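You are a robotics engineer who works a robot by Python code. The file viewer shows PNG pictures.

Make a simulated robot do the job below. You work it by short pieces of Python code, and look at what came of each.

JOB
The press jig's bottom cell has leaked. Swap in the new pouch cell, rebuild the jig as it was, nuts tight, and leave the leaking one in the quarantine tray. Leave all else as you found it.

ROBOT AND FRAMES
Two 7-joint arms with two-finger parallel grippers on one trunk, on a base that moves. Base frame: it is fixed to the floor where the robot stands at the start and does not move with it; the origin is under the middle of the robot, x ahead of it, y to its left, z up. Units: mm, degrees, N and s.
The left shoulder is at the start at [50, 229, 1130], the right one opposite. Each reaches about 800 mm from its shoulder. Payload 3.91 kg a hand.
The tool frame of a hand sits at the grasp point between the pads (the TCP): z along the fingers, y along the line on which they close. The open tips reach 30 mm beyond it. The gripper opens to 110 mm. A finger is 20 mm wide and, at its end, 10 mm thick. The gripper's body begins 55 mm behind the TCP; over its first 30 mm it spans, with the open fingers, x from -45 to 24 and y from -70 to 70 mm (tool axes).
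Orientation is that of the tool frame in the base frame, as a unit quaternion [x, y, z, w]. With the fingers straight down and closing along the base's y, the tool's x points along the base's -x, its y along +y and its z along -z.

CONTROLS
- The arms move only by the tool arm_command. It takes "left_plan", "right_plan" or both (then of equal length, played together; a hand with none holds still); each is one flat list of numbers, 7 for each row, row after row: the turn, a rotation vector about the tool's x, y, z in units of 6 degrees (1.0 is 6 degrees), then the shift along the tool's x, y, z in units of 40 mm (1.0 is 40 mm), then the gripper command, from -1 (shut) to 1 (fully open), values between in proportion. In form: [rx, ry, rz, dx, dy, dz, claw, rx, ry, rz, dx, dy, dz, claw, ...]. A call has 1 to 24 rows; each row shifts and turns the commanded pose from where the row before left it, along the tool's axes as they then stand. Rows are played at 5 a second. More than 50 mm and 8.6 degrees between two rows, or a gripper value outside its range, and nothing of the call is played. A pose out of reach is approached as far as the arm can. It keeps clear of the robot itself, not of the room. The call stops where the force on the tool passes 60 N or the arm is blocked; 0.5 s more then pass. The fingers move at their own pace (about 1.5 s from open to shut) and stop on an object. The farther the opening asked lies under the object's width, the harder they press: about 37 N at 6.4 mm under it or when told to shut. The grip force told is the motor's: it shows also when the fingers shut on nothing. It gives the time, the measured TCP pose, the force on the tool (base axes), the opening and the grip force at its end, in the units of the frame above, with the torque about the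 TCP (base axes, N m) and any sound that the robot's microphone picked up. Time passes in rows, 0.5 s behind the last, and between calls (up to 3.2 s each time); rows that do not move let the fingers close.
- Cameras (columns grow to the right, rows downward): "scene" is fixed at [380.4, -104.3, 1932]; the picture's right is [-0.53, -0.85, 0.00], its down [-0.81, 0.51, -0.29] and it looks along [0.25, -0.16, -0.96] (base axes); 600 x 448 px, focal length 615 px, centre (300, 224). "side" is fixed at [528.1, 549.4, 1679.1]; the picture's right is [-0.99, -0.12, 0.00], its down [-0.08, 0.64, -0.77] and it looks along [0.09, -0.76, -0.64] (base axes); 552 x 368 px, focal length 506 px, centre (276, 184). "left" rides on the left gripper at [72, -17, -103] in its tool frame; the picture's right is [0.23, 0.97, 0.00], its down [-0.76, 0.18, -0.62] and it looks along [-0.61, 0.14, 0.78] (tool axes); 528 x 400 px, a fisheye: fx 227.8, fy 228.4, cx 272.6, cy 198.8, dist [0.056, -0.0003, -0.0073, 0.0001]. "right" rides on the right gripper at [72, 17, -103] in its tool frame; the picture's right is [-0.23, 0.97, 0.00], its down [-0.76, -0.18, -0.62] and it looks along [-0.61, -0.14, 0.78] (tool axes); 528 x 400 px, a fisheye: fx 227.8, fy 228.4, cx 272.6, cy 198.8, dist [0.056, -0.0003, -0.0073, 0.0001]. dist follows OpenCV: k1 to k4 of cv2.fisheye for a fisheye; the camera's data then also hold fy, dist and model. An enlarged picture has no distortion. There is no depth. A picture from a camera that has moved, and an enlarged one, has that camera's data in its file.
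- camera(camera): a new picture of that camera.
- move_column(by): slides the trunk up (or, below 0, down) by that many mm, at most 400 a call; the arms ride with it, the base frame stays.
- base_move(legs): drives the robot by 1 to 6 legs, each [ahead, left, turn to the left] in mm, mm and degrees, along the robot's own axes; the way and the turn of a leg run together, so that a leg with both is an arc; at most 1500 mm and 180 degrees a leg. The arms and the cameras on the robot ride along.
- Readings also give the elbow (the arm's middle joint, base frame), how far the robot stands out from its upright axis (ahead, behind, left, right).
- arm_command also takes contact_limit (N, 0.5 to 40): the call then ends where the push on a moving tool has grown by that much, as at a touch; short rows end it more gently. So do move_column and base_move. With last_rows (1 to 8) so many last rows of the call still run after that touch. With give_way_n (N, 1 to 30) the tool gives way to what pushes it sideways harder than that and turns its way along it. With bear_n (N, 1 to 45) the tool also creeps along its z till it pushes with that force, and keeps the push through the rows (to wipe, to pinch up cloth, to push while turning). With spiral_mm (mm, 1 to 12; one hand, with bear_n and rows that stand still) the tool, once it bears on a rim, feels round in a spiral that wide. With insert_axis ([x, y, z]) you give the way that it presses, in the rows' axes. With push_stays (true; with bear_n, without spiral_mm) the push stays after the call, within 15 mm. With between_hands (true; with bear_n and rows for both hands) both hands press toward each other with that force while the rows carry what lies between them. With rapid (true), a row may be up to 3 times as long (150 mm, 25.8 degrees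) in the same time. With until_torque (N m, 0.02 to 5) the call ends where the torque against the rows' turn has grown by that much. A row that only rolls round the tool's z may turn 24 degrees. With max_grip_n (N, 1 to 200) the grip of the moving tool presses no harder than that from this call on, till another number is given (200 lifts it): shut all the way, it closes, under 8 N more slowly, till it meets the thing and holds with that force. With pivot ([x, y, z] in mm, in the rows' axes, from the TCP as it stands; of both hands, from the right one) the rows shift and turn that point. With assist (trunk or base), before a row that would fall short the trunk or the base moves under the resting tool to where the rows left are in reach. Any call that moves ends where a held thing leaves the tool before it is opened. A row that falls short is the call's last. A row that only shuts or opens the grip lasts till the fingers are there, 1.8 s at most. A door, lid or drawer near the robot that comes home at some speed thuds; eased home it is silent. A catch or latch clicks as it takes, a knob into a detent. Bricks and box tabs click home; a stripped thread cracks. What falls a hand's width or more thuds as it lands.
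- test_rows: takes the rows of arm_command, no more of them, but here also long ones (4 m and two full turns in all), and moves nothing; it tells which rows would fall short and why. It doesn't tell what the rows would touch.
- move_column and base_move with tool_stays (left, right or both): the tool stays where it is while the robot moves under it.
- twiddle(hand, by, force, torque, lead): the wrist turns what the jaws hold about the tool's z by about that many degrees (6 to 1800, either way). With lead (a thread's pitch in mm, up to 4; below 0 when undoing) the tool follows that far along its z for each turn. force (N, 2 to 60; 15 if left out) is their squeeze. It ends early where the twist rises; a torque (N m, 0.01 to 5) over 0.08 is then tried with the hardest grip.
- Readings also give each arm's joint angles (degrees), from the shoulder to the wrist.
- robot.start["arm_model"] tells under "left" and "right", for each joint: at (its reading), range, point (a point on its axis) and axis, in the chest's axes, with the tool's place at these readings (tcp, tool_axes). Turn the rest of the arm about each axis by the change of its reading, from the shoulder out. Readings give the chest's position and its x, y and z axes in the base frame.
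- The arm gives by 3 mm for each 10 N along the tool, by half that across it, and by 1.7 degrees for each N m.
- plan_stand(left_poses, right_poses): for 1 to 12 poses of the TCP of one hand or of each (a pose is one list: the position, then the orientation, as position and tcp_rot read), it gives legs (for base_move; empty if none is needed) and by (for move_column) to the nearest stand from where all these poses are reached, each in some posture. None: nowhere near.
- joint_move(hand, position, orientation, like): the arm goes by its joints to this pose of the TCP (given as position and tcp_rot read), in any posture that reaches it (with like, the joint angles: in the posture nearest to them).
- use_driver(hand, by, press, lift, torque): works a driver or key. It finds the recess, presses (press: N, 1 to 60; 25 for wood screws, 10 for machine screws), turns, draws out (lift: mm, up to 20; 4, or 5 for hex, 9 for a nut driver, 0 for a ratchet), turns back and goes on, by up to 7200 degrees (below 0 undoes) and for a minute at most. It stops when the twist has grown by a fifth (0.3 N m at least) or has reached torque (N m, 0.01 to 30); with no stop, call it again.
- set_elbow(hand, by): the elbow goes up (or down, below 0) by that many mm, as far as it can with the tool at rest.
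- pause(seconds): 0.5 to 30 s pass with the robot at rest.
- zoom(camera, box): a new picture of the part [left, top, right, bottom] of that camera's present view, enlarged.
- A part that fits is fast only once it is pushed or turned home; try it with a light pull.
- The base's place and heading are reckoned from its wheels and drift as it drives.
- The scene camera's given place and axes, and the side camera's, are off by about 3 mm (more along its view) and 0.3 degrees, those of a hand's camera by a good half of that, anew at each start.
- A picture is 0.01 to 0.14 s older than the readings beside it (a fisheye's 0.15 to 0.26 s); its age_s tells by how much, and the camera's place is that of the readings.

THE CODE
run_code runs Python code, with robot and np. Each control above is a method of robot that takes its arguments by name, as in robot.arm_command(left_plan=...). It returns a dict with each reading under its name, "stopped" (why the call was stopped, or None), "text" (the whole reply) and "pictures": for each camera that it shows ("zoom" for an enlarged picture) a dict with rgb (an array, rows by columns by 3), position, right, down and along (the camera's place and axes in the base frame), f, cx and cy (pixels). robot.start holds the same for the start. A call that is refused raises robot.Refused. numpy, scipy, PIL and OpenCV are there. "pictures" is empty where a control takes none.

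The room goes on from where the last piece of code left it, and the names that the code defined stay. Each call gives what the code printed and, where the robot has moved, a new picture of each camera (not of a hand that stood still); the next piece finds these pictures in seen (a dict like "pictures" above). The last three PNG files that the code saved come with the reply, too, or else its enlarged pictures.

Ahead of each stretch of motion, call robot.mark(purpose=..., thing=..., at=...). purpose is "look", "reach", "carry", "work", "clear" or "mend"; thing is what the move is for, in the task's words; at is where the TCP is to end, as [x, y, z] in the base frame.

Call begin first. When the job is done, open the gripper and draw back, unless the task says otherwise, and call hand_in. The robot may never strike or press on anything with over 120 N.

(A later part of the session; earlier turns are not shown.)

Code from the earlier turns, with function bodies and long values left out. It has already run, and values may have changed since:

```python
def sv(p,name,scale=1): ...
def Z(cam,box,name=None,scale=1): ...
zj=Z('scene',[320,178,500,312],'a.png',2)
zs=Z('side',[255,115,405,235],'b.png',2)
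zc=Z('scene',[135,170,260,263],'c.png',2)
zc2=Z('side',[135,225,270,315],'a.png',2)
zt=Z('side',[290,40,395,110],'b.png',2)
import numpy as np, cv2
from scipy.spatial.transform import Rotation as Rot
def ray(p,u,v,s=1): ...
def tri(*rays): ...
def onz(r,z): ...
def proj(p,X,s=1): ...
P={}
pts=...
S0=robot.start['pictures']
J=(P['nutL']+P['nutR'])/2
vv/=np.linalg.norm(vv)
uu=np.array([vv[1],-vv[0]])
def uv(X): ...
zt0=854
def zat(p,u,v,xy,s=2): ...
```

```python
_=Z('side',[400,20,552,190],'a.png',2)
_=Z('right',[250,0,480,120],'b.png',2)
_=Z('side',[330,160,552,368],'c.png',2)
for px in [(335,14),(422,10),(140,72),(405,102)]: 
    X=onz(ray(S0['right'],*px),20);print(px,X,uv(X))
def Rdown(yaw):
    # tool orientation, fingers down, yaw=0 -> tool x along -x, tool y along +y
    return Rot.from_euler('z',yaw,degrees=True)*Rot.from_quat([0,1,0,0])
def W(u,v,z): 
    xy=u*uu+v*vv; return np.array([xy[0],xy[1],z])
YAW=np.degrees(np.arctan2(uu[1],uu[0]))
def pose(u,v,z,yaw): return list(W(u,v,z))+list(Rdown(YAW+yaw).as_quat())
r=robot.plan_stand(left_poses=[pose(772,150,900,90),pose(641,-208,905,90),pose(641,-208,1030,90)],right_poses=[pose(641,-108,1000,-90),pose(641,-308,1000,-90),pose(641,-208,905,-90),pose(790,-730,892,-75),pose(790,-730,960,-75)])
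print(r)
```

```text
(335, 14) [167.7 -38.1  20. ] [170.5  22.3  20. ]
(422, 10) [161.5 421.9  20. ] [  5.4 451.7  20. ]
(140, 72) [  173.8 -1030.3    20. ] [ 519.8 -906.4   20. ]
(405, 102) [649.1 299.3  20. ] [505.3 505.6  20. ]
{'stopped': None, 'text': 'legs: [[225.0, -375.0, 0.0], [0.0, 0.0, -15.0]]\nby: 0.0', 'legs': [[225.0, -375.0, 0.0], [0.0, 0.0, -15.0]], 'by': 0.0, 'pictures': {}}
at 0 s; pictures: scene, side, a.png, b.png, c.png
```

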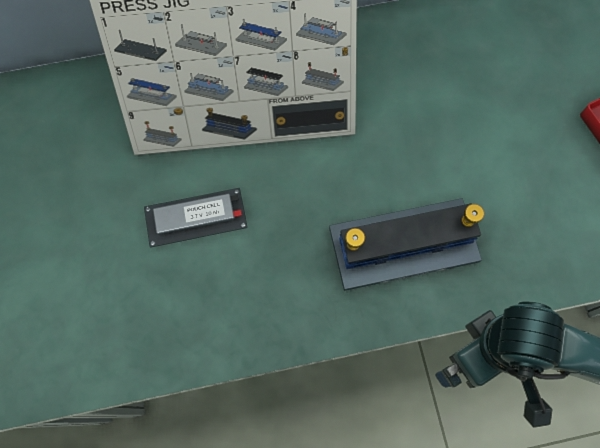

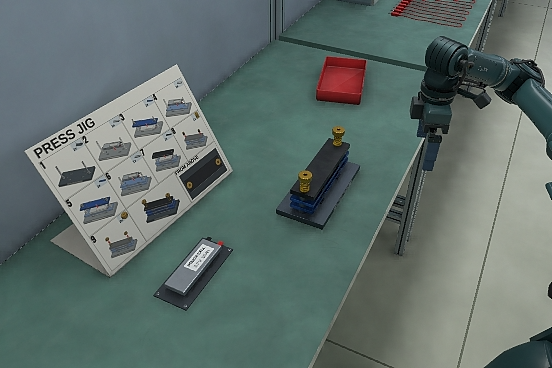

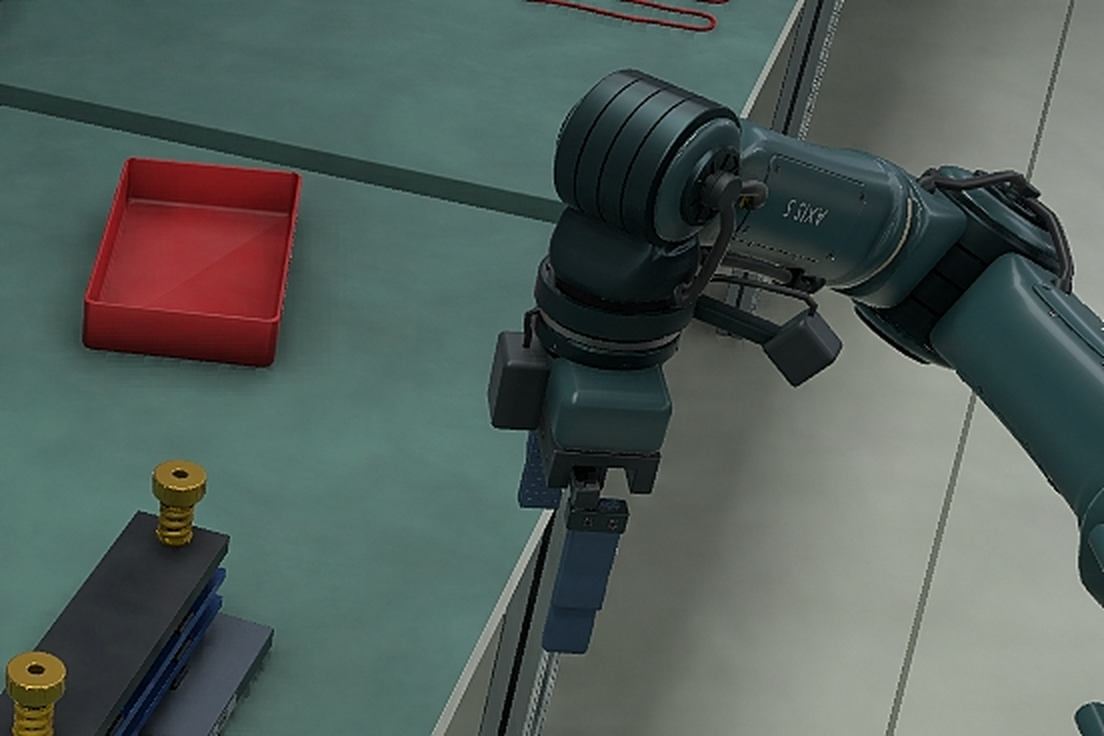

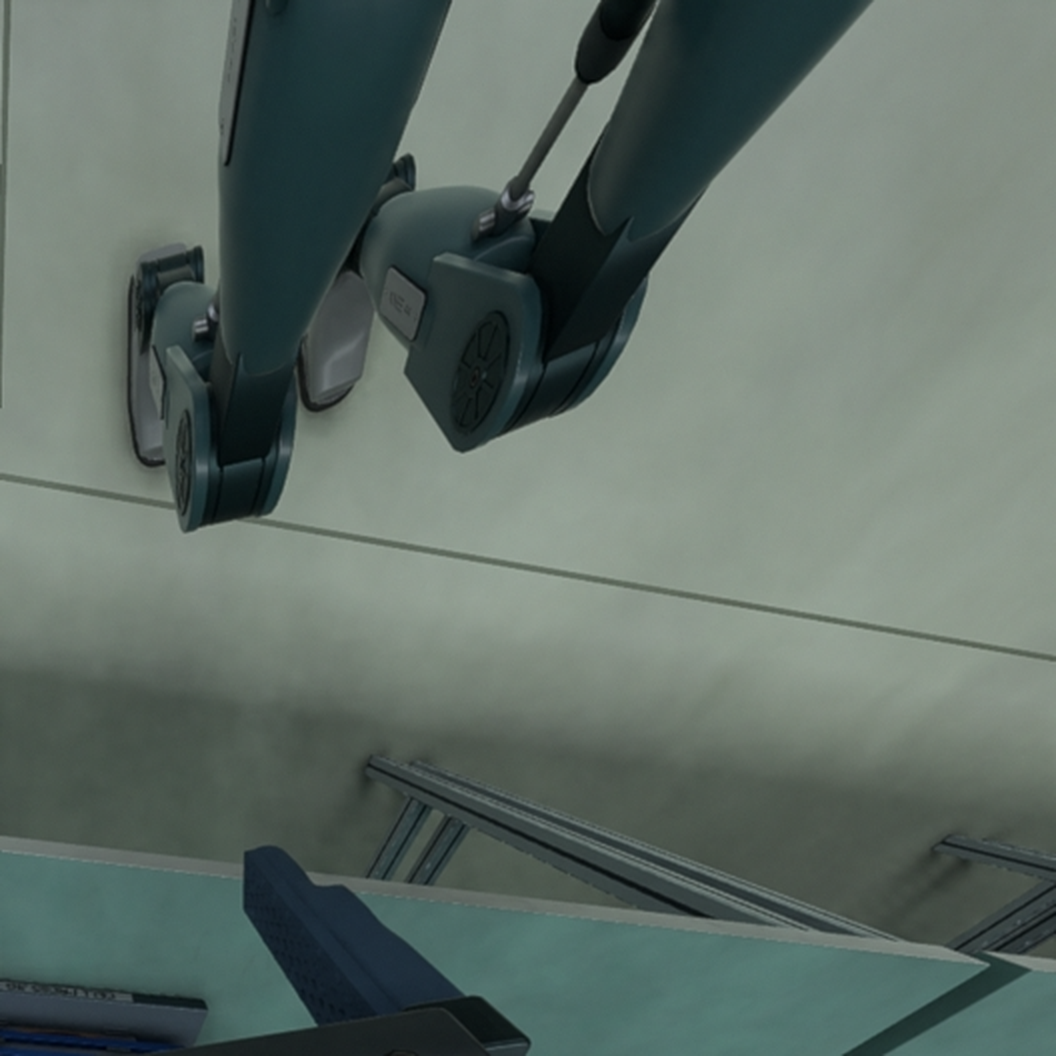

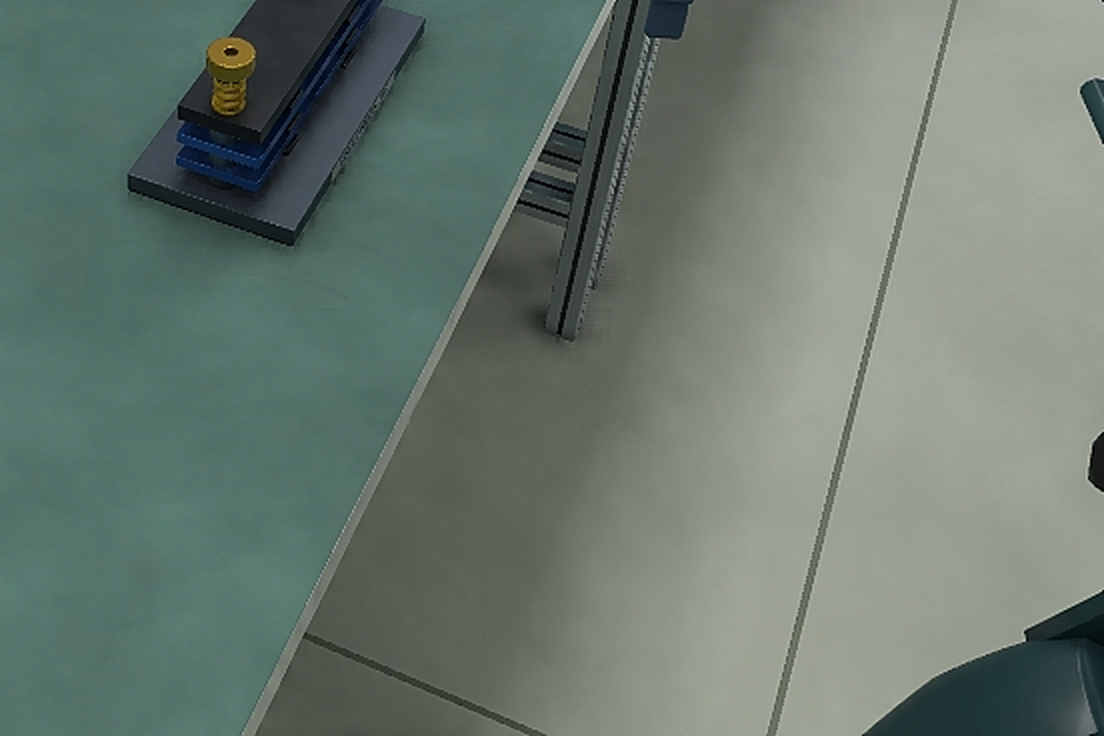

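```python
def rows_between(p0,R0,p1,R1,n,g):
    rows=[];p=np.array(p0,float);R=R0
    dR=(R0.inv()*R1).as_rotvec()
    for i in range(1,n+1):
        pn=np.array(p0)+(np.array(p1)-np.array(p0))*i/n;Rn=R0*Rot.from_rotvec(dR*i/n)
        rows+=list(np.degrees((R.inv()*Rn).as_rotvec())/6)+list(R.inv().apply(pn-p)/40)+[g]
        p,R=pn,Rn
    return [float(x) for x in rows]
st=robot.start
def vtest(hand,stand,u,v,z,yaw,dz=0):
    u0,v0,h=stand  # h relative to bench heading
    d=Rot.from_euler('z',-h,degrees=True).apply([u-u0,v-v0,z-dz])
    R=Rdown(yaw-h)
    rows=rows_between(st[hand+'_position'],Rot.from_quat(st[hand+'_tcp_rot']),d,R,12,1)
    return robot.test_rows(**{hand+'_plan':rows})['text']
stand=(260,-250,0)
for a in [('left',772,150,900,90),('left',772,150,900,-90),('left',641,-208,905,90),('left',641,-208,1030,90),('right',641,-108,1000,-90),('right',641,-108,1050,-90),('right',641,-308,1000,-90),('right',641,-208,905,-90),('right',641,-208,1030,-90),('right',790,-730,892,-75),('right',790,-730,960,-75)]:
    print(a,vtest(a[0],stand,*a[1:]))
```

```text
('left', 772, 150, 900, 90) every row is in reach
('left', 772, 150, 900, -90) left hand would fall short: row 3, 4, 5, 6, 7, 8, 9, 10, 11, 12 (row 3: joint 7 at its end (1 is at the shoulder); short by 5.0 mm and 3.0 degrees; another posture of the arm reaches the last pose; with assist the robot looks for a place from which the rows are in reach)
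('left', 641, -208, 905, 90) every row is in reach
('left', 641, -208, 1030, 90) every row is in reach
('right', 641, -108, 1000, -90) every row is in reach
('right', 641, -108, 1050, -90) every row is in reach
('right', 641, -308, 1000, -90) every row is in reach
('right', 641, -208, 905, -90) every row is in reach
('right', 641, -208, 1030, -90) every row is in reach
('right', 790, -730, 892, -75) every row is in reach
('right', 790, -730, 960, -75) every row is in reach
at 0 s; pictures: scene, side
```

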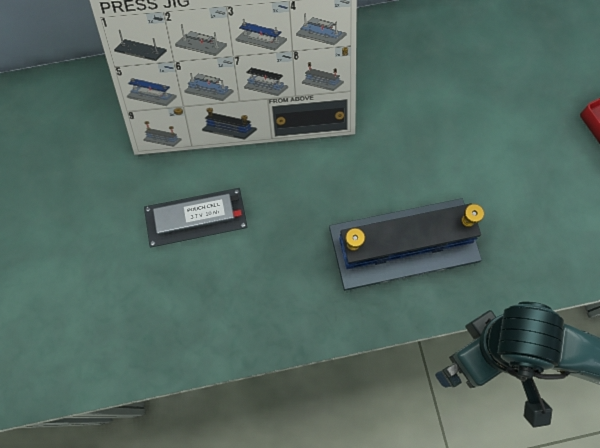

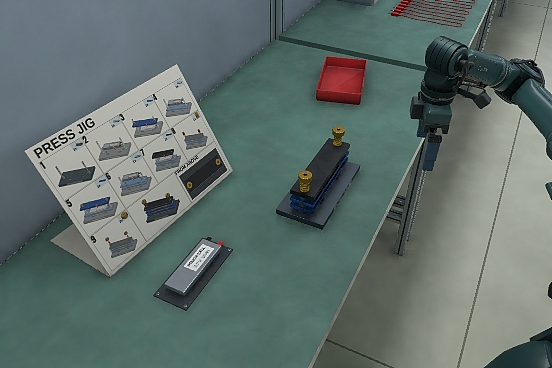

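```python
ref={}
ref['sideL']=Z('side',[262,150,354,211]); ref['sideR']=Z('side',[292,112,384,173])
ref['sceneL']=Z('scene',[305,205,405,280]); ref['sceneR']=Z('scene',[420,180,520,255])
zb=Z('right',[200,0,528,12],'a.png',1.5)
zb2=Z('left',[20,0,330,12],'b.png',1.5)
sv(ref['sideR'],'c.png',2)
```

```text
at 0 s; pictures: a.png, b.png, c.png
```

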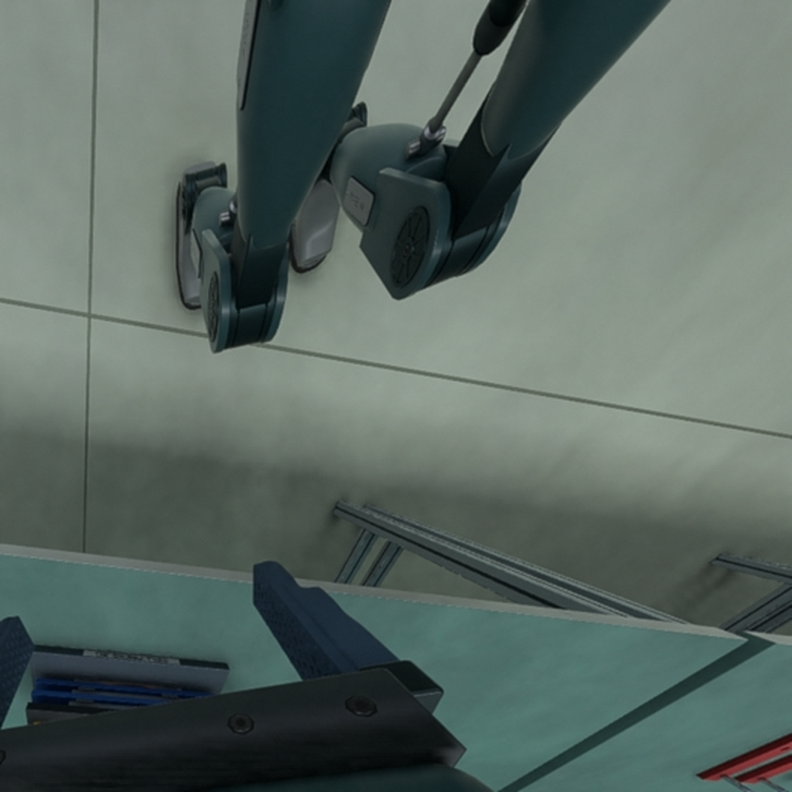

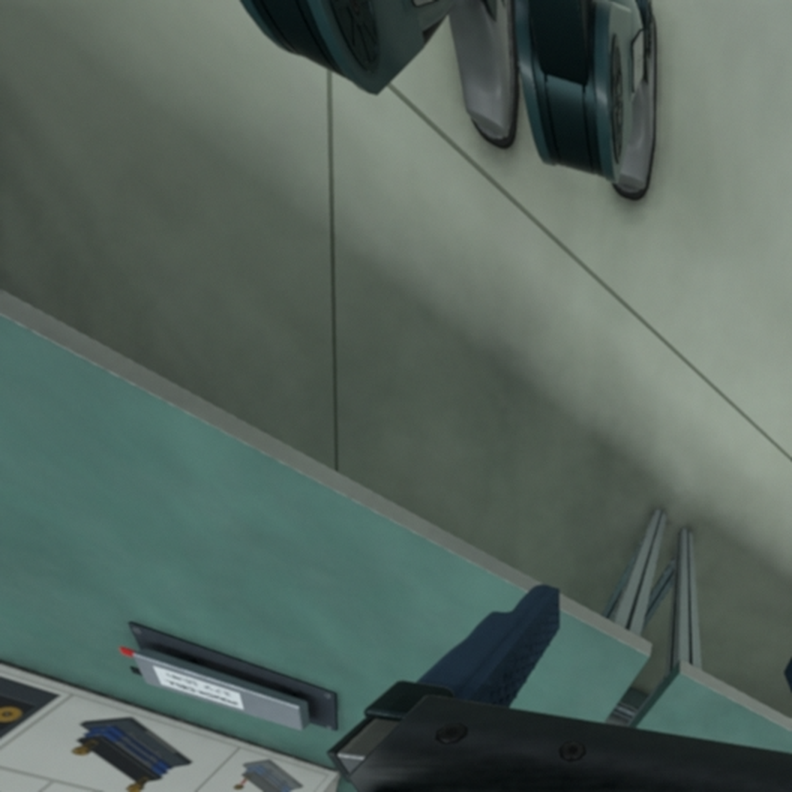

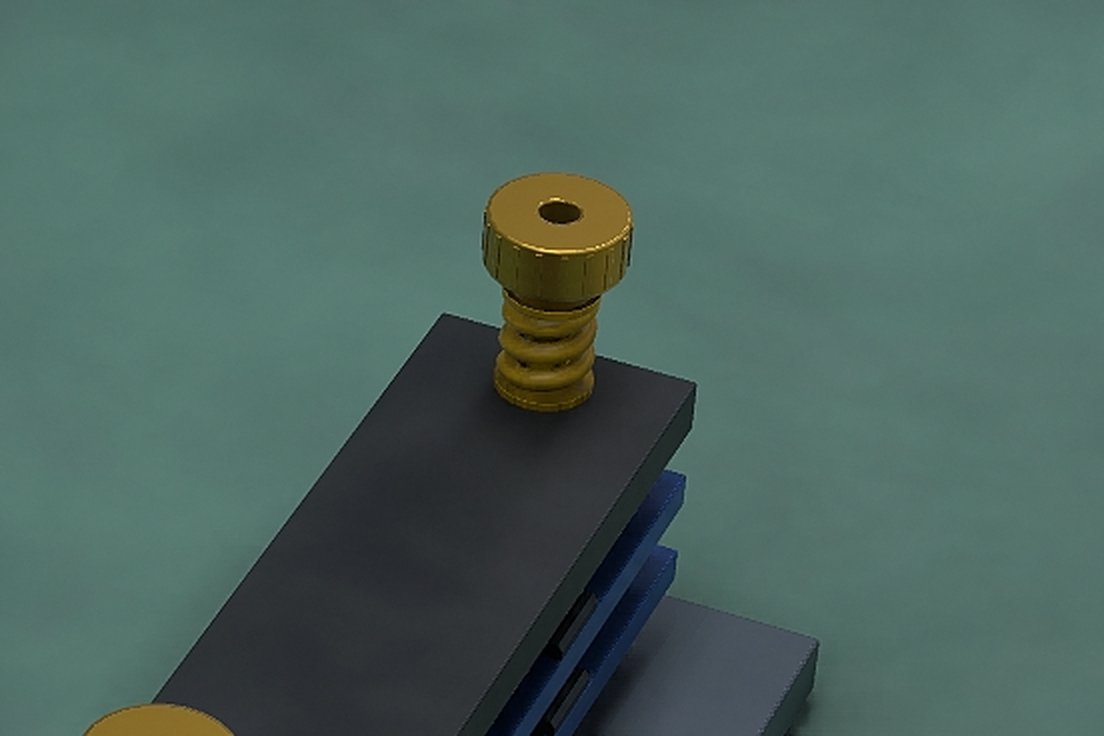

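```python
x0,y0,h0=st['robot x, y, heading']
d=Rot.from_euler('z',-h0,degrees=True).apply(W(260,-250,0)-np.array([x0,y0,0]))[:2]
th=np.radians(YAW-h0)
V=np.array([[np.sin(th)/th,-(1-np.cos(th))/th],[(1-np.cos(th))/th,np.sin(th)/th]])
al=np.linalg.solve(V,d);print(d,al,W(260,-250,0))
robot.mark(purpose='reach',thing='press jig',at=[float(a) for a in W(579,-610,1070)])
last=robot.base_move(legs=[[float(al[0]),float(al[1]),float(np.degrees(th))]])
print(last['text'])
```

```text
[ 153.9 -327.1] [ 210.7 -296.1] [ 157.4 -324.6    0. ]
clock: 3.3
left_position: [740.9, -164.4, 1066.1]
left_tcp_rot: [0.175, 0.985, 0.0, 0.001]
left_force: [-0.6, 0.5, -0.3]
left_ft_torque: [0.0, 0.0, 0.01]
left_gripper_width: 109.9
left_grip_force: 0.0
left_joint angles: [97.2, 55.5, -77.8, 83.8, -87.7, 108.5, -150.8]
left_elbow: [540.1, 39.0, 1156.8]
right_position: [324.8, -771.1, 1069.4]
right_tcp_rot: [0.176, 0.984, 0.0, 0.0]
right_force: [0.3, 0.3, 0.3]
right_ft_torque: [-0.01, 0.02, -0.04]
right_gripper_width: 109.7
right_grip_force: 0.0
right_joint angles: [74.9, 81.5, -46.2, 123.1, -75.2, 115.2, -135.9]
right_elbow: [71.1, -862.7, 1130.9]
trunk travel left (down, up): [-350.0, 153.0]
robot x, y, heading: [151.8, -324.7, -20.2]
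stands out: [544.0, 295.0, 537.0, 600.0]
chest position: [151.0, -324.1, 1130.0]
chest axes: [[0.9382, -0.3462, 0.0002], [0.3462, 0.9382, 0.0], [-0.0002, 0.0001, 1.0]]
at 3 s; pictures: scene, right, left, side
```

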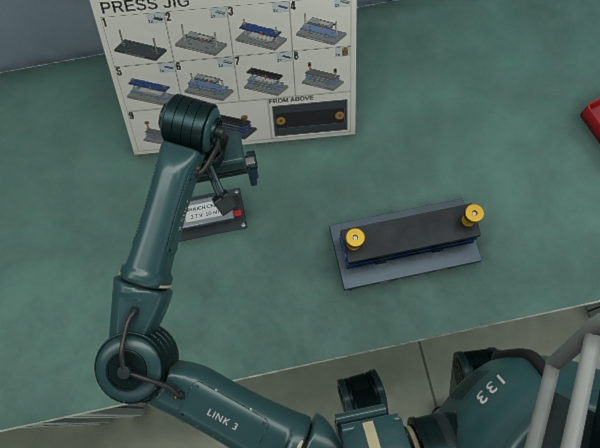

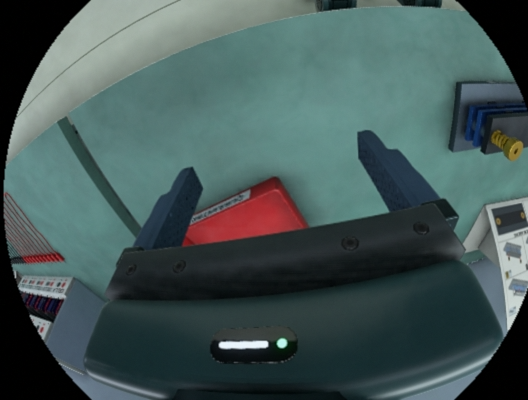

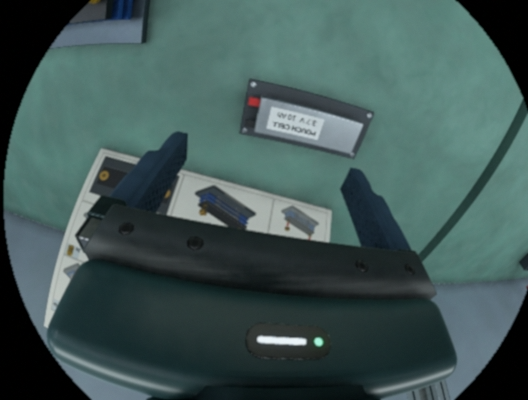

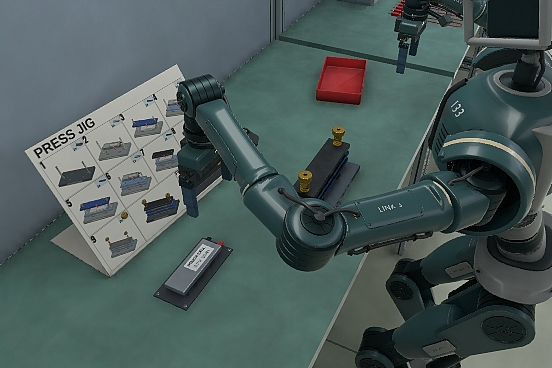

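```python
zl1=Z('left',[230,60,385,175],'a.png',2)
zr1=Z('right',[440,70,528,170],'b.png',2)
zr2=Z('right',[175,150,325,260],'c.png',2)
print({a:b for a,b in zr1.items() if a!='rgb'})
```

```text
{'position': array([ 261.5, -730. , 1173.9]), 'right': array([ 0.6,  0.8, -0. ]), 'down': array([ 0.7, -0.4,  0.6]), 'along': array([ 0.5, -0.3, -0.8]), 'f': 264.7, 'cx': -39.9, 'cy': 567.6, 'age_s': 0.234}
at 3 s; pictures: a.png, b.png, c.png
```

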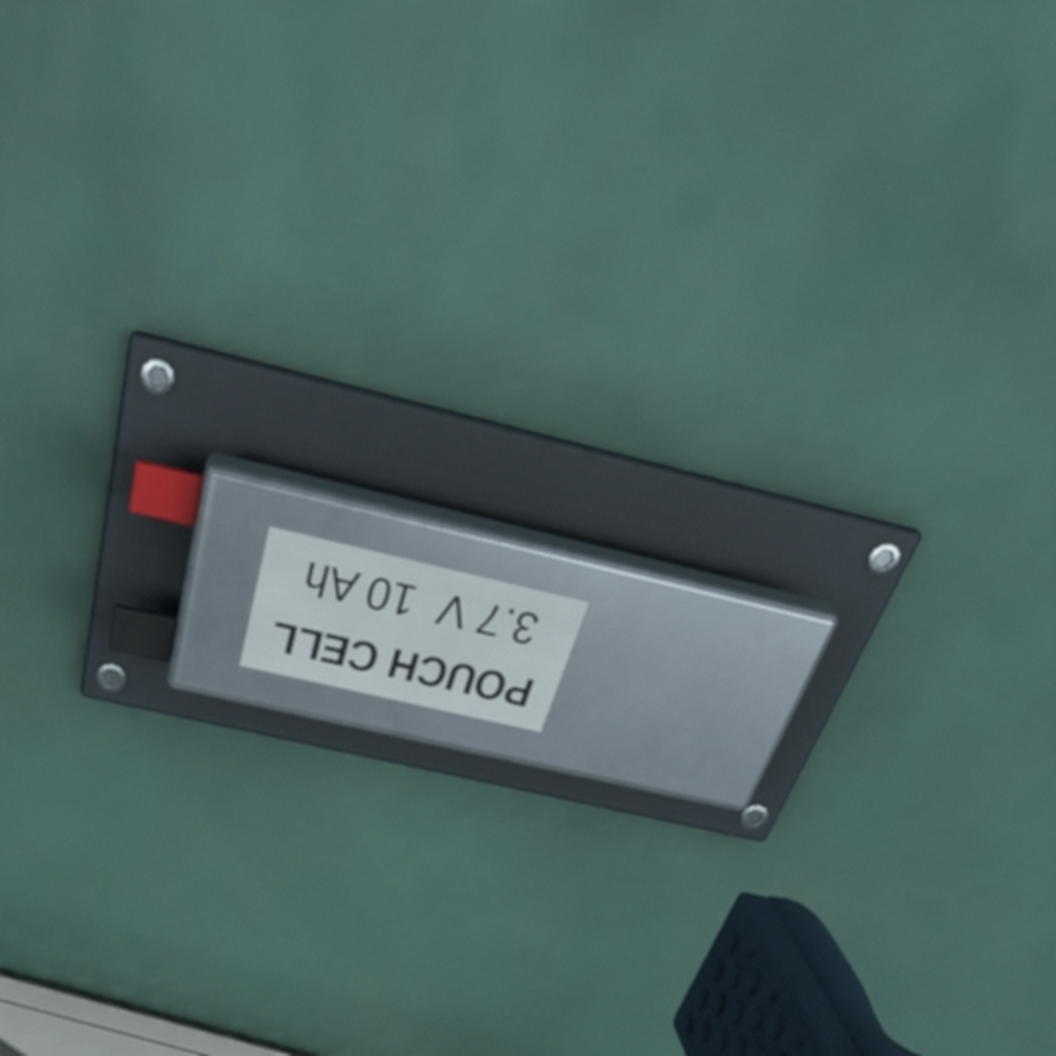

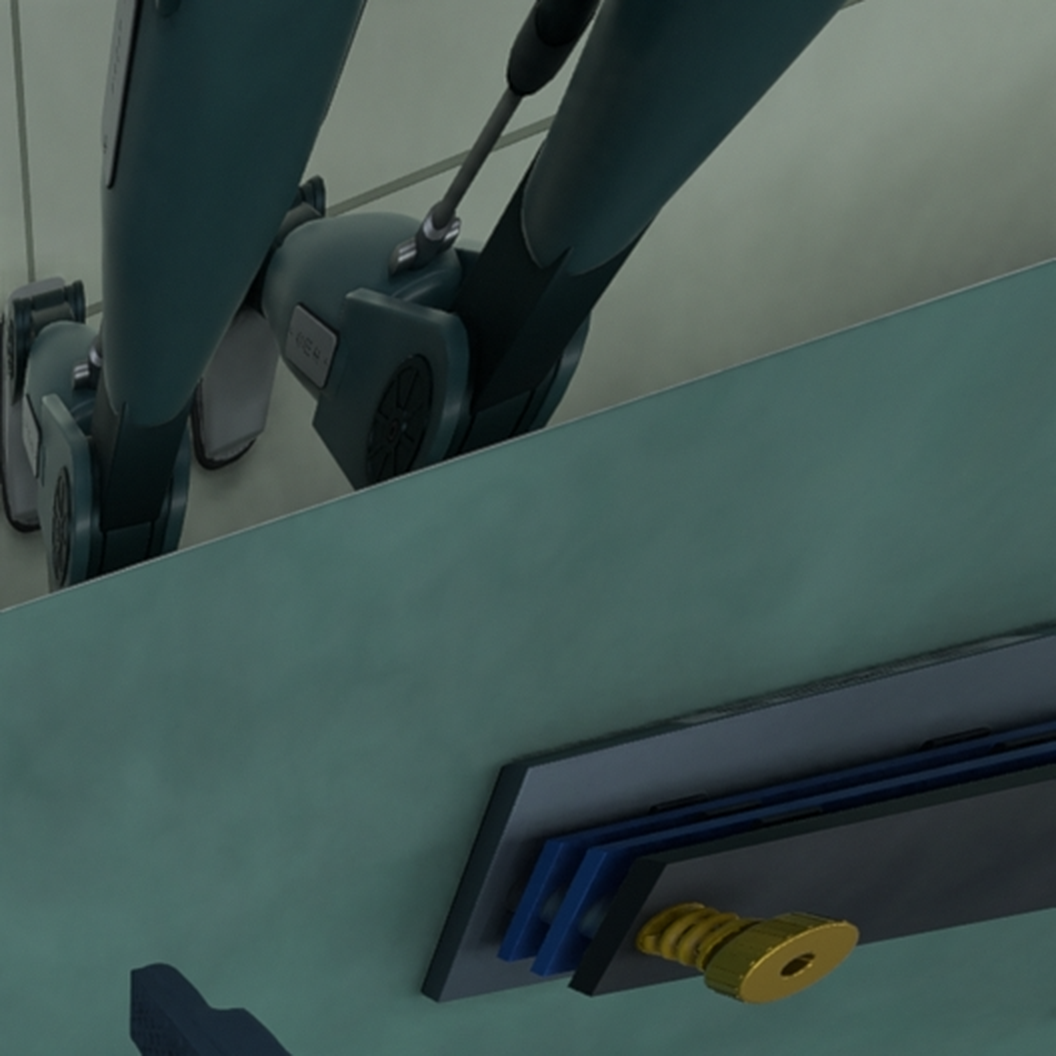

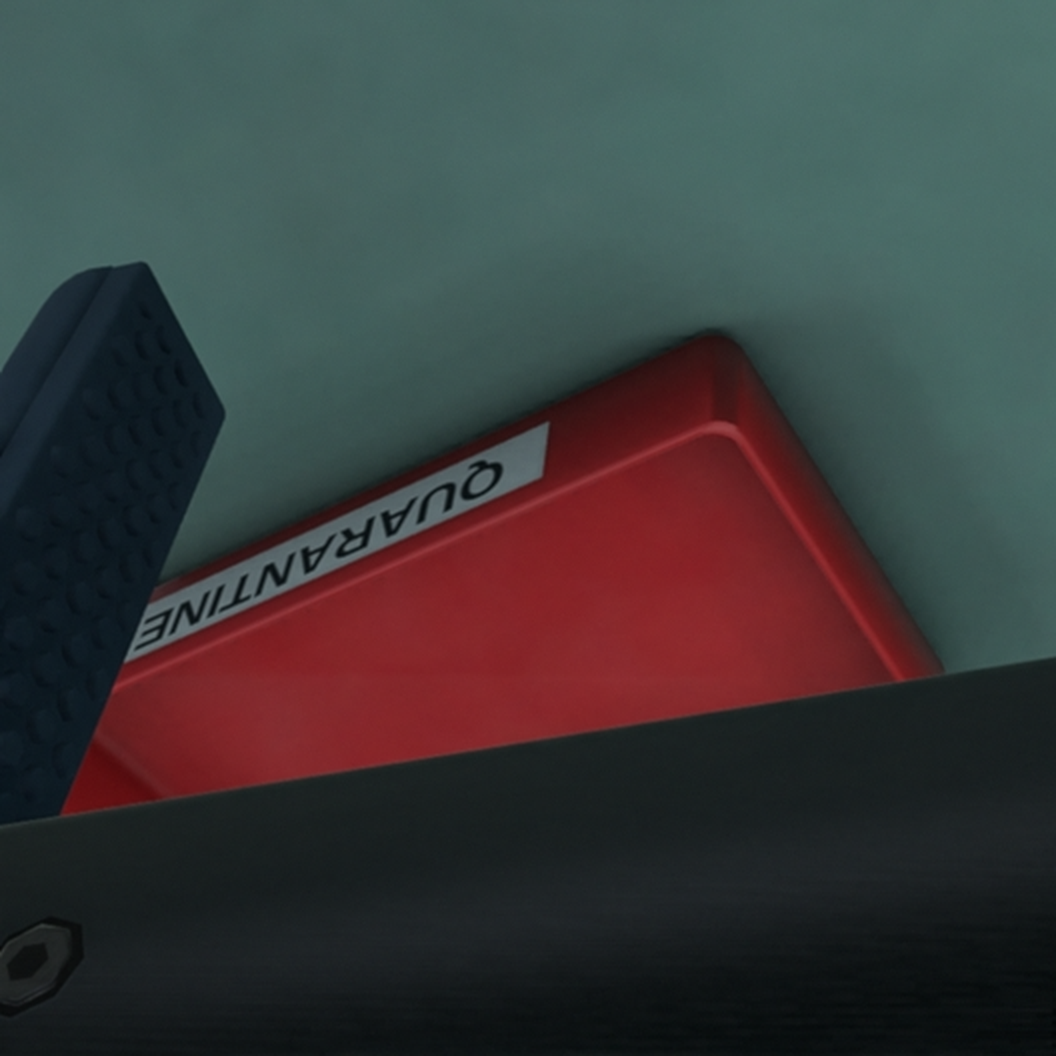

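```python
from scipy.optimize import least_squares
def toolpt(rd,hand,p): return np.array(rd[hand+'_position'])+Rot.from_quat(rd[hand+'_tcp_rot']).apply(p)
for p in [(10,-54.9,30),(-10,-54.9,30)]: print(proj(zr2,toolpt(last,'right',p),2))
for p in [(10,54.9,30),(-10,54.9,30)]: print(proj(zl1,toolpt(last,'left',p),2),proj(zr1,toolpt(last,'right',p),2))
for k in ['nutR','baseNR','topNR','topFR']: print(k,proj(zr1,P[k],2))
for k in ['lab1','lab2','lab3','lab4','hNL','hNR']: print(k,proj(zl1,P[k],2))
zfr1=Z('right',[160,140,230,210],'a.png',2)
zfr2=Z('right',[335,110,405,180],'b.png',2)
zfl1=Z('left',[145,110,215,180],'c.png',2)
for p in [(10,-54.9,30),(-10,-54.9,30)]: print(proj(zfr1,toolpt(last,'right',p),2),proj(zfl1,toolpt(last,'left',p),2))
for p in [(10,54.9,30),(-10,54.9,30)]: print(proj(zfr2,toolpt(last,'right',p),2))
```

```text
[157.9 259.1]
[238.6 413.7]
[779.2 876.8] [119.3 973.6]
[ 705.5 1014.2] [ 119.3 1040.3]
nutR [757.9 967.6]
baseNR [500.2 772.8]
topNR [632.3 868.8]
topFR [559.9 997.6]
lab1 [519.1 711.3]
lab2 [567.2 581.8]
lab3 [250.8 504.1]
lab4 [222.4 644.3]
hNL [894.8 517.3]
hNR [113.9 311.3]
[554.  428.4] [772.2 397.3]
[714.2 735.3] [770.1 750.1]
[255.4 428.3]
[255.2 765.1]
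at 3 s; pictures: a.png, b.png, c.png
```

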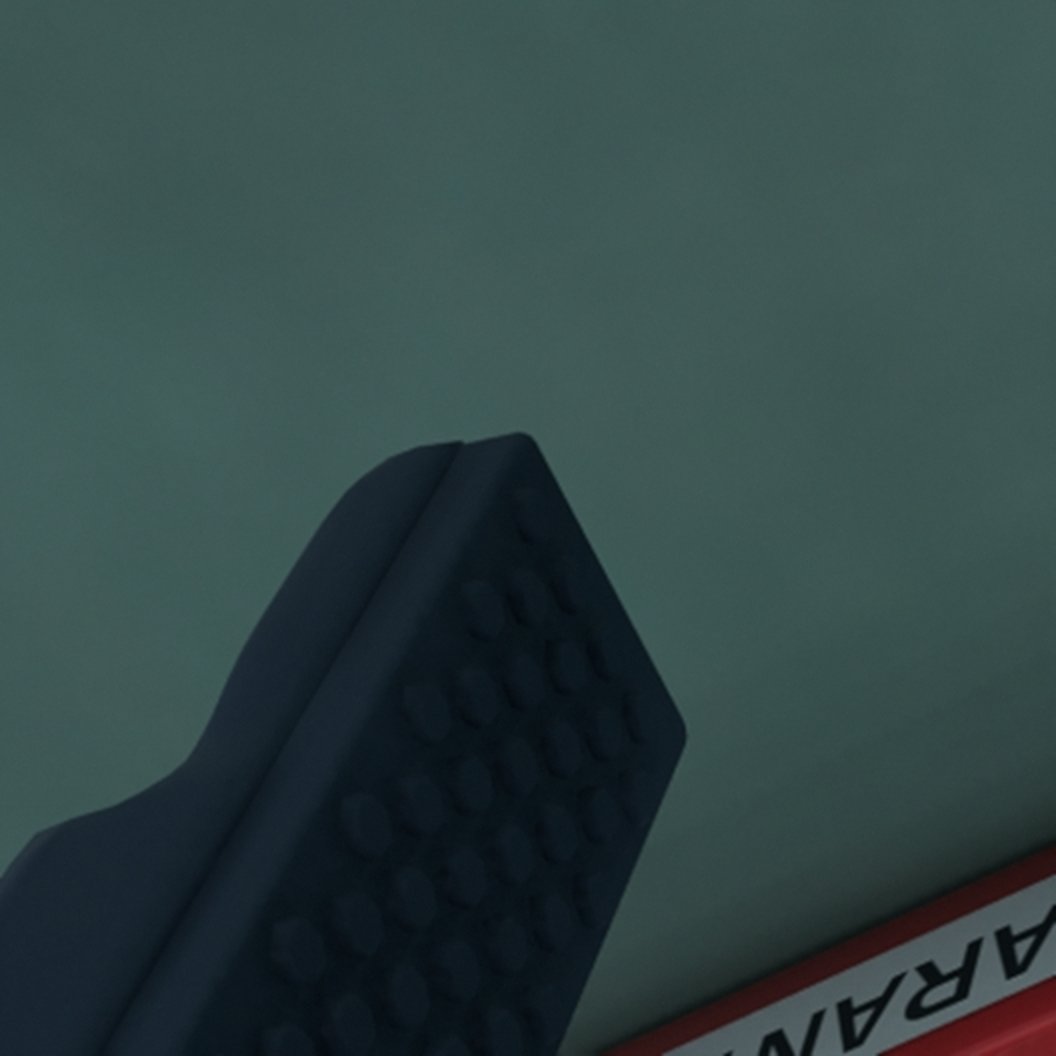

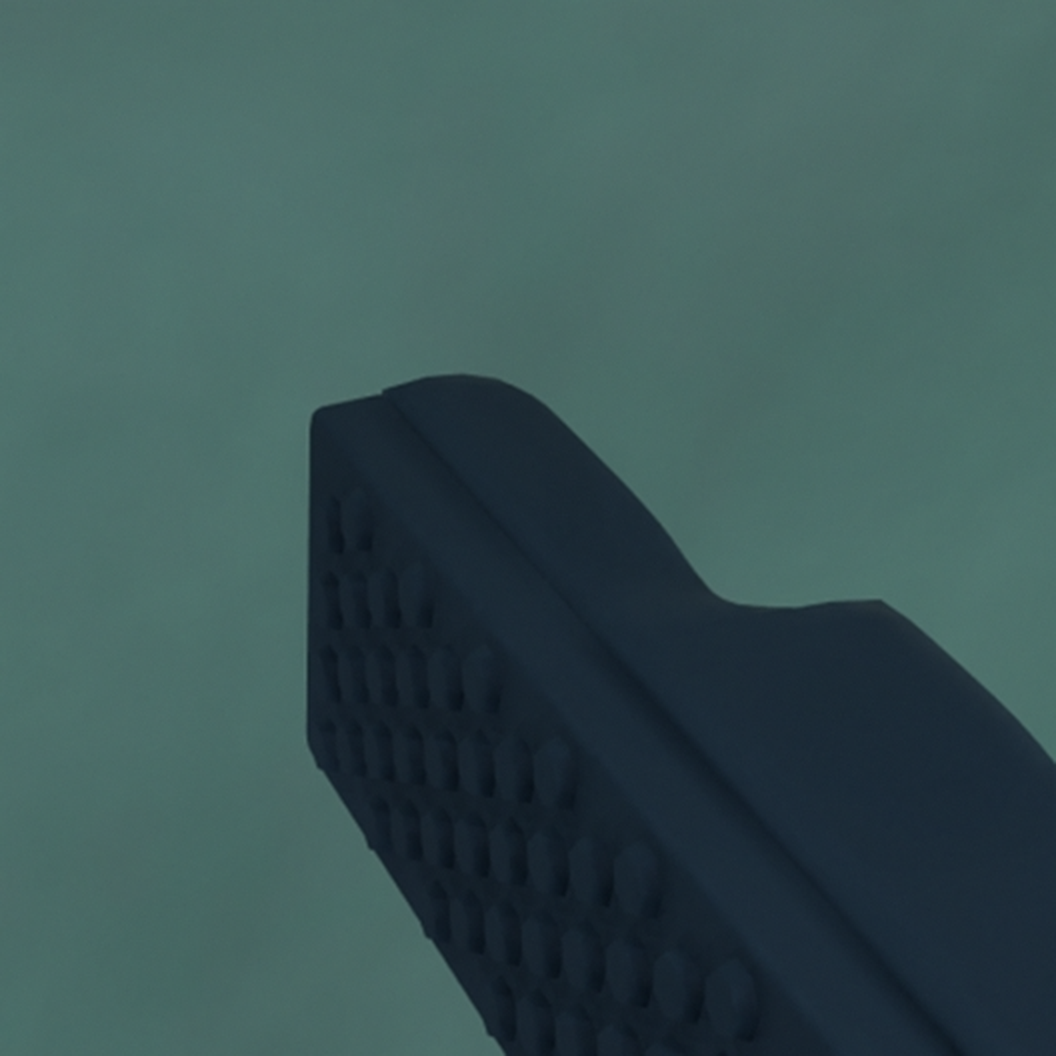

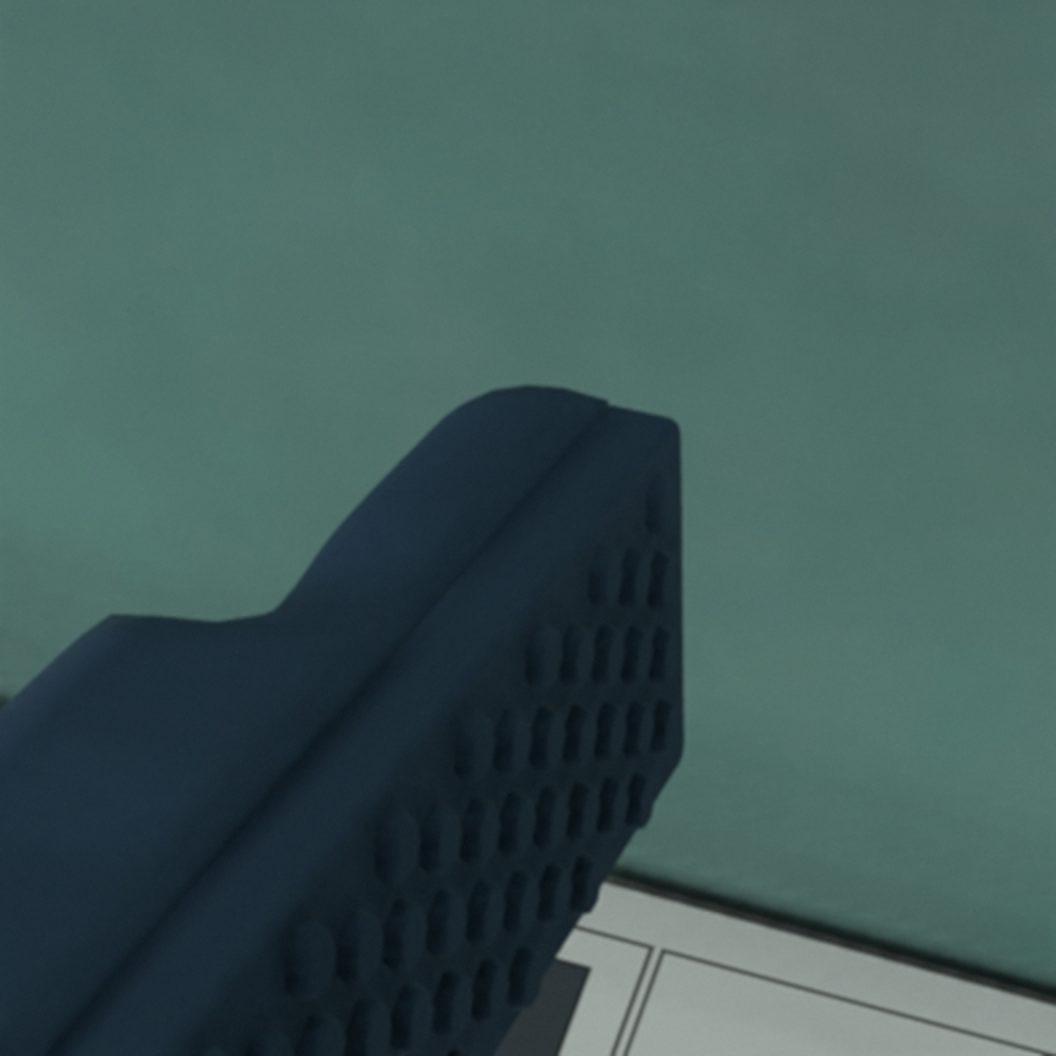

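```python
def light(p): return {k:v for k,v in p.items() if k!='rgb'}
OBS=[]  # (cam, pic, scale, pointspec, (u,v), sigma_px)
def add(cam,p,s,d,sig=2.0):
    for k,px in d.items(): OBS.append((cam,light(p),s,k,px,sig))
add('scene',zj,2,{'nutL':(236,398),'nutR':(1032,234),'baseFL':(63,318),'baseFR':(951,137),'baseNL':(163,743),'baseNR':(1077,548),'topFL':(138,349),'topNL':(190,563),'topNR':(1075,379),'topFR':(1011,171)})
add('side',zs,2,{'nutL':(400,366),'nutR':(604,89),'baseFL':(221,577),'baseNL':(511,675),'baseNR':(737,309),'topFL':(308,459),'topNL':(453,504),'topNR':(675,177),'topFR':(546,141)})
add('scene',zc,2,{'lab1':(468,356),'lab2':(492,506),'lab3':(863,431),'lab4':(835,283),'sNL':(170,702),'sNR':(1038,526),'sFR':(977,207),'sFL':(123,377),'red1':(1014,385),'red2':(1023,434)})
add('side',zc2,2,{'lab1':(398,338),'lab2':(498,380),'lab3':(650,194),'lab4':(551,155),'sNL':(411,661),'sNR':(769,203),'sFL':(186,560),'red1':(693,130),'red2':(725,142)})
add('left',zl1,2,{'lab1':(541,732),'lab2':(588,602),'lab3':(270,526),'lab4':(240,665),'sNL':(884,557),'sNR':(157,376),'sFR':(111,677),'sFL':(754,816),'red1':(130,511),'red2':(135,461)},2.5)
add('right',zr1,2,{'nutR':(797,964),'baseNR':(526,768),'baseFR':(440,1002),'topNR':(665,864),'topFR':(593,996)},3)
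def tipobs(cam,p,s,rd,hand,d,sig=5):
    for (sx,sy),px in d.items():
        OBS.append((cam,light(p),s,('tip',np.array(rd[hand+'_position']),Rot.from_quat(rd[hand+'_tcp_rot']),rd[hand+'_gripper_width'],sx,sy),px,sig))
tipobs('right',zfr1,2,last,'right',{(1,-1):(532,429),(-1,-1):(689,737)})
tipobs('right',zfr2,2,last,'right',{(1,1):(311,408),(-1,1):(306,751)})
tipobs('left',zfl1,2,last,'left',{(1,-1):(680,419),(-1,-1):(684,758)})
tipobs('left',zl1,2,last,'left',{(1,1):(742,892),(-1,1):(673,1022)},3)
PAR={}
def par(n,v,s): PAR[n]=(v,s)
for c,sp,sr in [('scene',3.5,.3),('side',3.5,.3),('left',2.,.18),('right',2.,.18)]:
    for i in range(3): par(f'{c}_t{i}',0,sp*(1.6 if i==2 else 1)); par(f'{c}_r{i}',0,sr)
par('ox',0,6);par('oy',0,6);par('oyaw',0,.5)
par('jx',529,30);par('jy',-417,30);par('jyaw',YAW,3);par('zb',872,15);par('htop',64,1);par('hnut',107.5,4)
par('bL',125,1);par('bW',60,1);par('tL',115,1);par('tW',29,1);par('rod',100,.5)
par('cx',776,30);par('cy',-126,30);par('cyaw',YAW,3);par('zc',880,15);par('lv0',15,3);par('lv1',-55,.1);par('lw',15,2);par('su',33,5);par('sv',83,5);par('sv0',0,5);par('sz',-22,5);par('ru1',-10,3);par('ru2',-20,3);par('rv',-84,3);par('rz',-5,3)
par('tipz',30,.7);par('tipy',0,.7);par('tipx',10,.3)
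def frame(x,y,yaw,a,b,z):
    c,s=np.cos(np.radians(yaw)),np.sin(np.radians(yaw)); return np.array([x+c*a-s*b,y+s*a+c*b,z])
def point(k,q):
    if isinstance(k,tuple):
        if k[0]=='tip': return k[1]+k[2].apply([k[4]*q['tipx'],k[5]*(k[3]/2+q['tipy']),q['tipz']])
        if k[0]=='w': return k[1]
        if k[0]=='j': return frame(q['jx'],q['jy'],q['jyaw'],k[1],k[2],q['zb']+k[3])
    Jf=lambda a,b,h: frame(q['jx'],q['jy'],q['jyaw'],a,b,q['zb']+h)
    Cf=lambda a,b,h: frame(q['cx'],q['cy'],q['cyaw'],a,b,q['zc']+h)
    sg={'F':1,'N':-1,'L':1,'R':-1}
    if k[:3]=='nut': return Jf(0,sg[k[3]]*q['rod'],q['hnut'])
    if k[:4]=='base': return Jf(sg[k[4]]*q['bW'],sg[k[5]]*q['bL'],0)
    if k[:3]=='top': return Jf(sg[k[3]]*q['tW'],sg[k[4]]*q['tL'],q['htop'])
    if k[:3]=='lab': return Cf(*{'1':(q['lw'],q['lv0']),'2':(-q['lw'],q['lv0']),'3':(-q['lw'],q['lv1']),'4':(q['lw'],q['lv1'])}[k[3]],0)
    if k[:3]=='red': return Cf(q['ru'+k[3]],q['rv'],q['rz'])
    if k[0]=='s': return Cf(sg[k[1]]*q['su'],q['sv0']+sg[k[2]]*q['sv'],q['sz'])
def fixcam(cam,p,q):
    M=np.array([p['right'],p['down'],p['along']]).T
    pos=p['position']+M@np.array([q[f'{cam}_t{i}'] for i in range(3)])
    M=M@Rot.from_rotvec([q[f'{cam}_r{i}'] for i in range(3)],degrees=True).as_matrix()
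    if cam in('scene','side'):
        Rz=Rot.from_euler('z',q['oyaw'],degrees=True).as_matrix();c=np.array([150,-325,0.])
        pos=c+Rz@(pos-c)+[q['ox'],q['oy'],0];M=Rz@M
    o=dict(p);o.update(position=pos,right=M[:,0],down=M[:,1],along=M[:,2]);return o
EXTRA=[]
def solve(verbose=True):
    global Q
    names=list(PAR);x0=np.array([PAR[n][0] for n in names],float);sg=np.array([PAR[n][1] for n in names])
    def res(x):
        q=dict(zip(names,x));r=list((x-x0)/sg)
        for cam,p,s,k,px,sig in OBS: r+=list((proj(fixcam(cam,p,q),point(k,q),s)-px)/sig)
        for f in EXTRA: r+=list(np.atleast_1d(f(q)))
        return np.array(r)
    so=least_squares(res,x0,x_scale=sg);Q=dict(zip(names,so.x))
    sd=np.sqrt(np.diag(np.linalg.inv(so.jac.T@so.jac)))
    if verbose:
        print('cost',round(2*so.cost,1),'n',2*len(OBS))
        print(', '.join(f'{n}={v:.2f}±{e:.2f}' for n,v,e in zip(names,so.x,sd)))
        for cam,p,s,k,px,sig in OBS:
            e=proj(fixcam(cam,p,Q),point(k,Q),s)-px
            if np.abs(e).max()>2.2*sig: print(cam,k if isinstance(k,str) else k[0],px,e)
solve()
```

```text
cost 29.2 n 122
scene_t0=-0.40±2.84, scene_r0=0.21±0.15, scene_t1=-0.61±2.86, scene_r1=-0.22±0.15, scene_t2=-5.38±2.42, scene_r2=-0.09±0.19, side_t0=-0.34±2.93, side_r0=0.06±0.14, side_t1=1.14±2.78, side_r1=0.05±0.17, side_t2=0.35±3.68, side_r2=0.06±0.17, left_t0=4.23±0.51, left_r0=0.10±0.16, left_t1=-0.57±0.61, left_r1=0.05±0.16, left_t2=-0.83±1.37, left_r2=-0.08±0.11, right_t0=-0.67±0.48, right_r0=0.01±0.16, right_t1=-0.18±0.60, right_r1=-0.01±0.16, right_t2=4.17±1.36, right_r2=0.13±0.10, ox=1.32±3.24, oy=2.98±3.36, oyaw=0.21±0.21, jx=532.98±0.93, jy=-412.11±0.71, jyaw=-19.94±0.12, zb=874.39±1.64, htop=64.30±0.52, hnut=107.31±0.67, bL=124.92±0.35, bW=59.55±0.25, tL=115.13±0.34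, tW=28.60±0.21, rod=100.17±0.32, cx=778.51±0.95, cy=-117.51±0.52, cyaw=-19.91±0.13, zc=885.51±1.72, lv0=15.20±0.34, lv1=-55.00±0.10, lw=15.09±0.15, su=33.09±0.17, sv=83.23±0.26, sv0=0.07±0.30, sz=-21.68±0.44, ru1=-9.88±0.40, ru2=-19.81±0.40, rv=-84.18±0.31, rz=-5.82±0.74, tipz=29.88±0.66, tipy=0.55±0.50, tipx=9.75±0.13
at 3 s; pictures: none, as the robot has not moved
```

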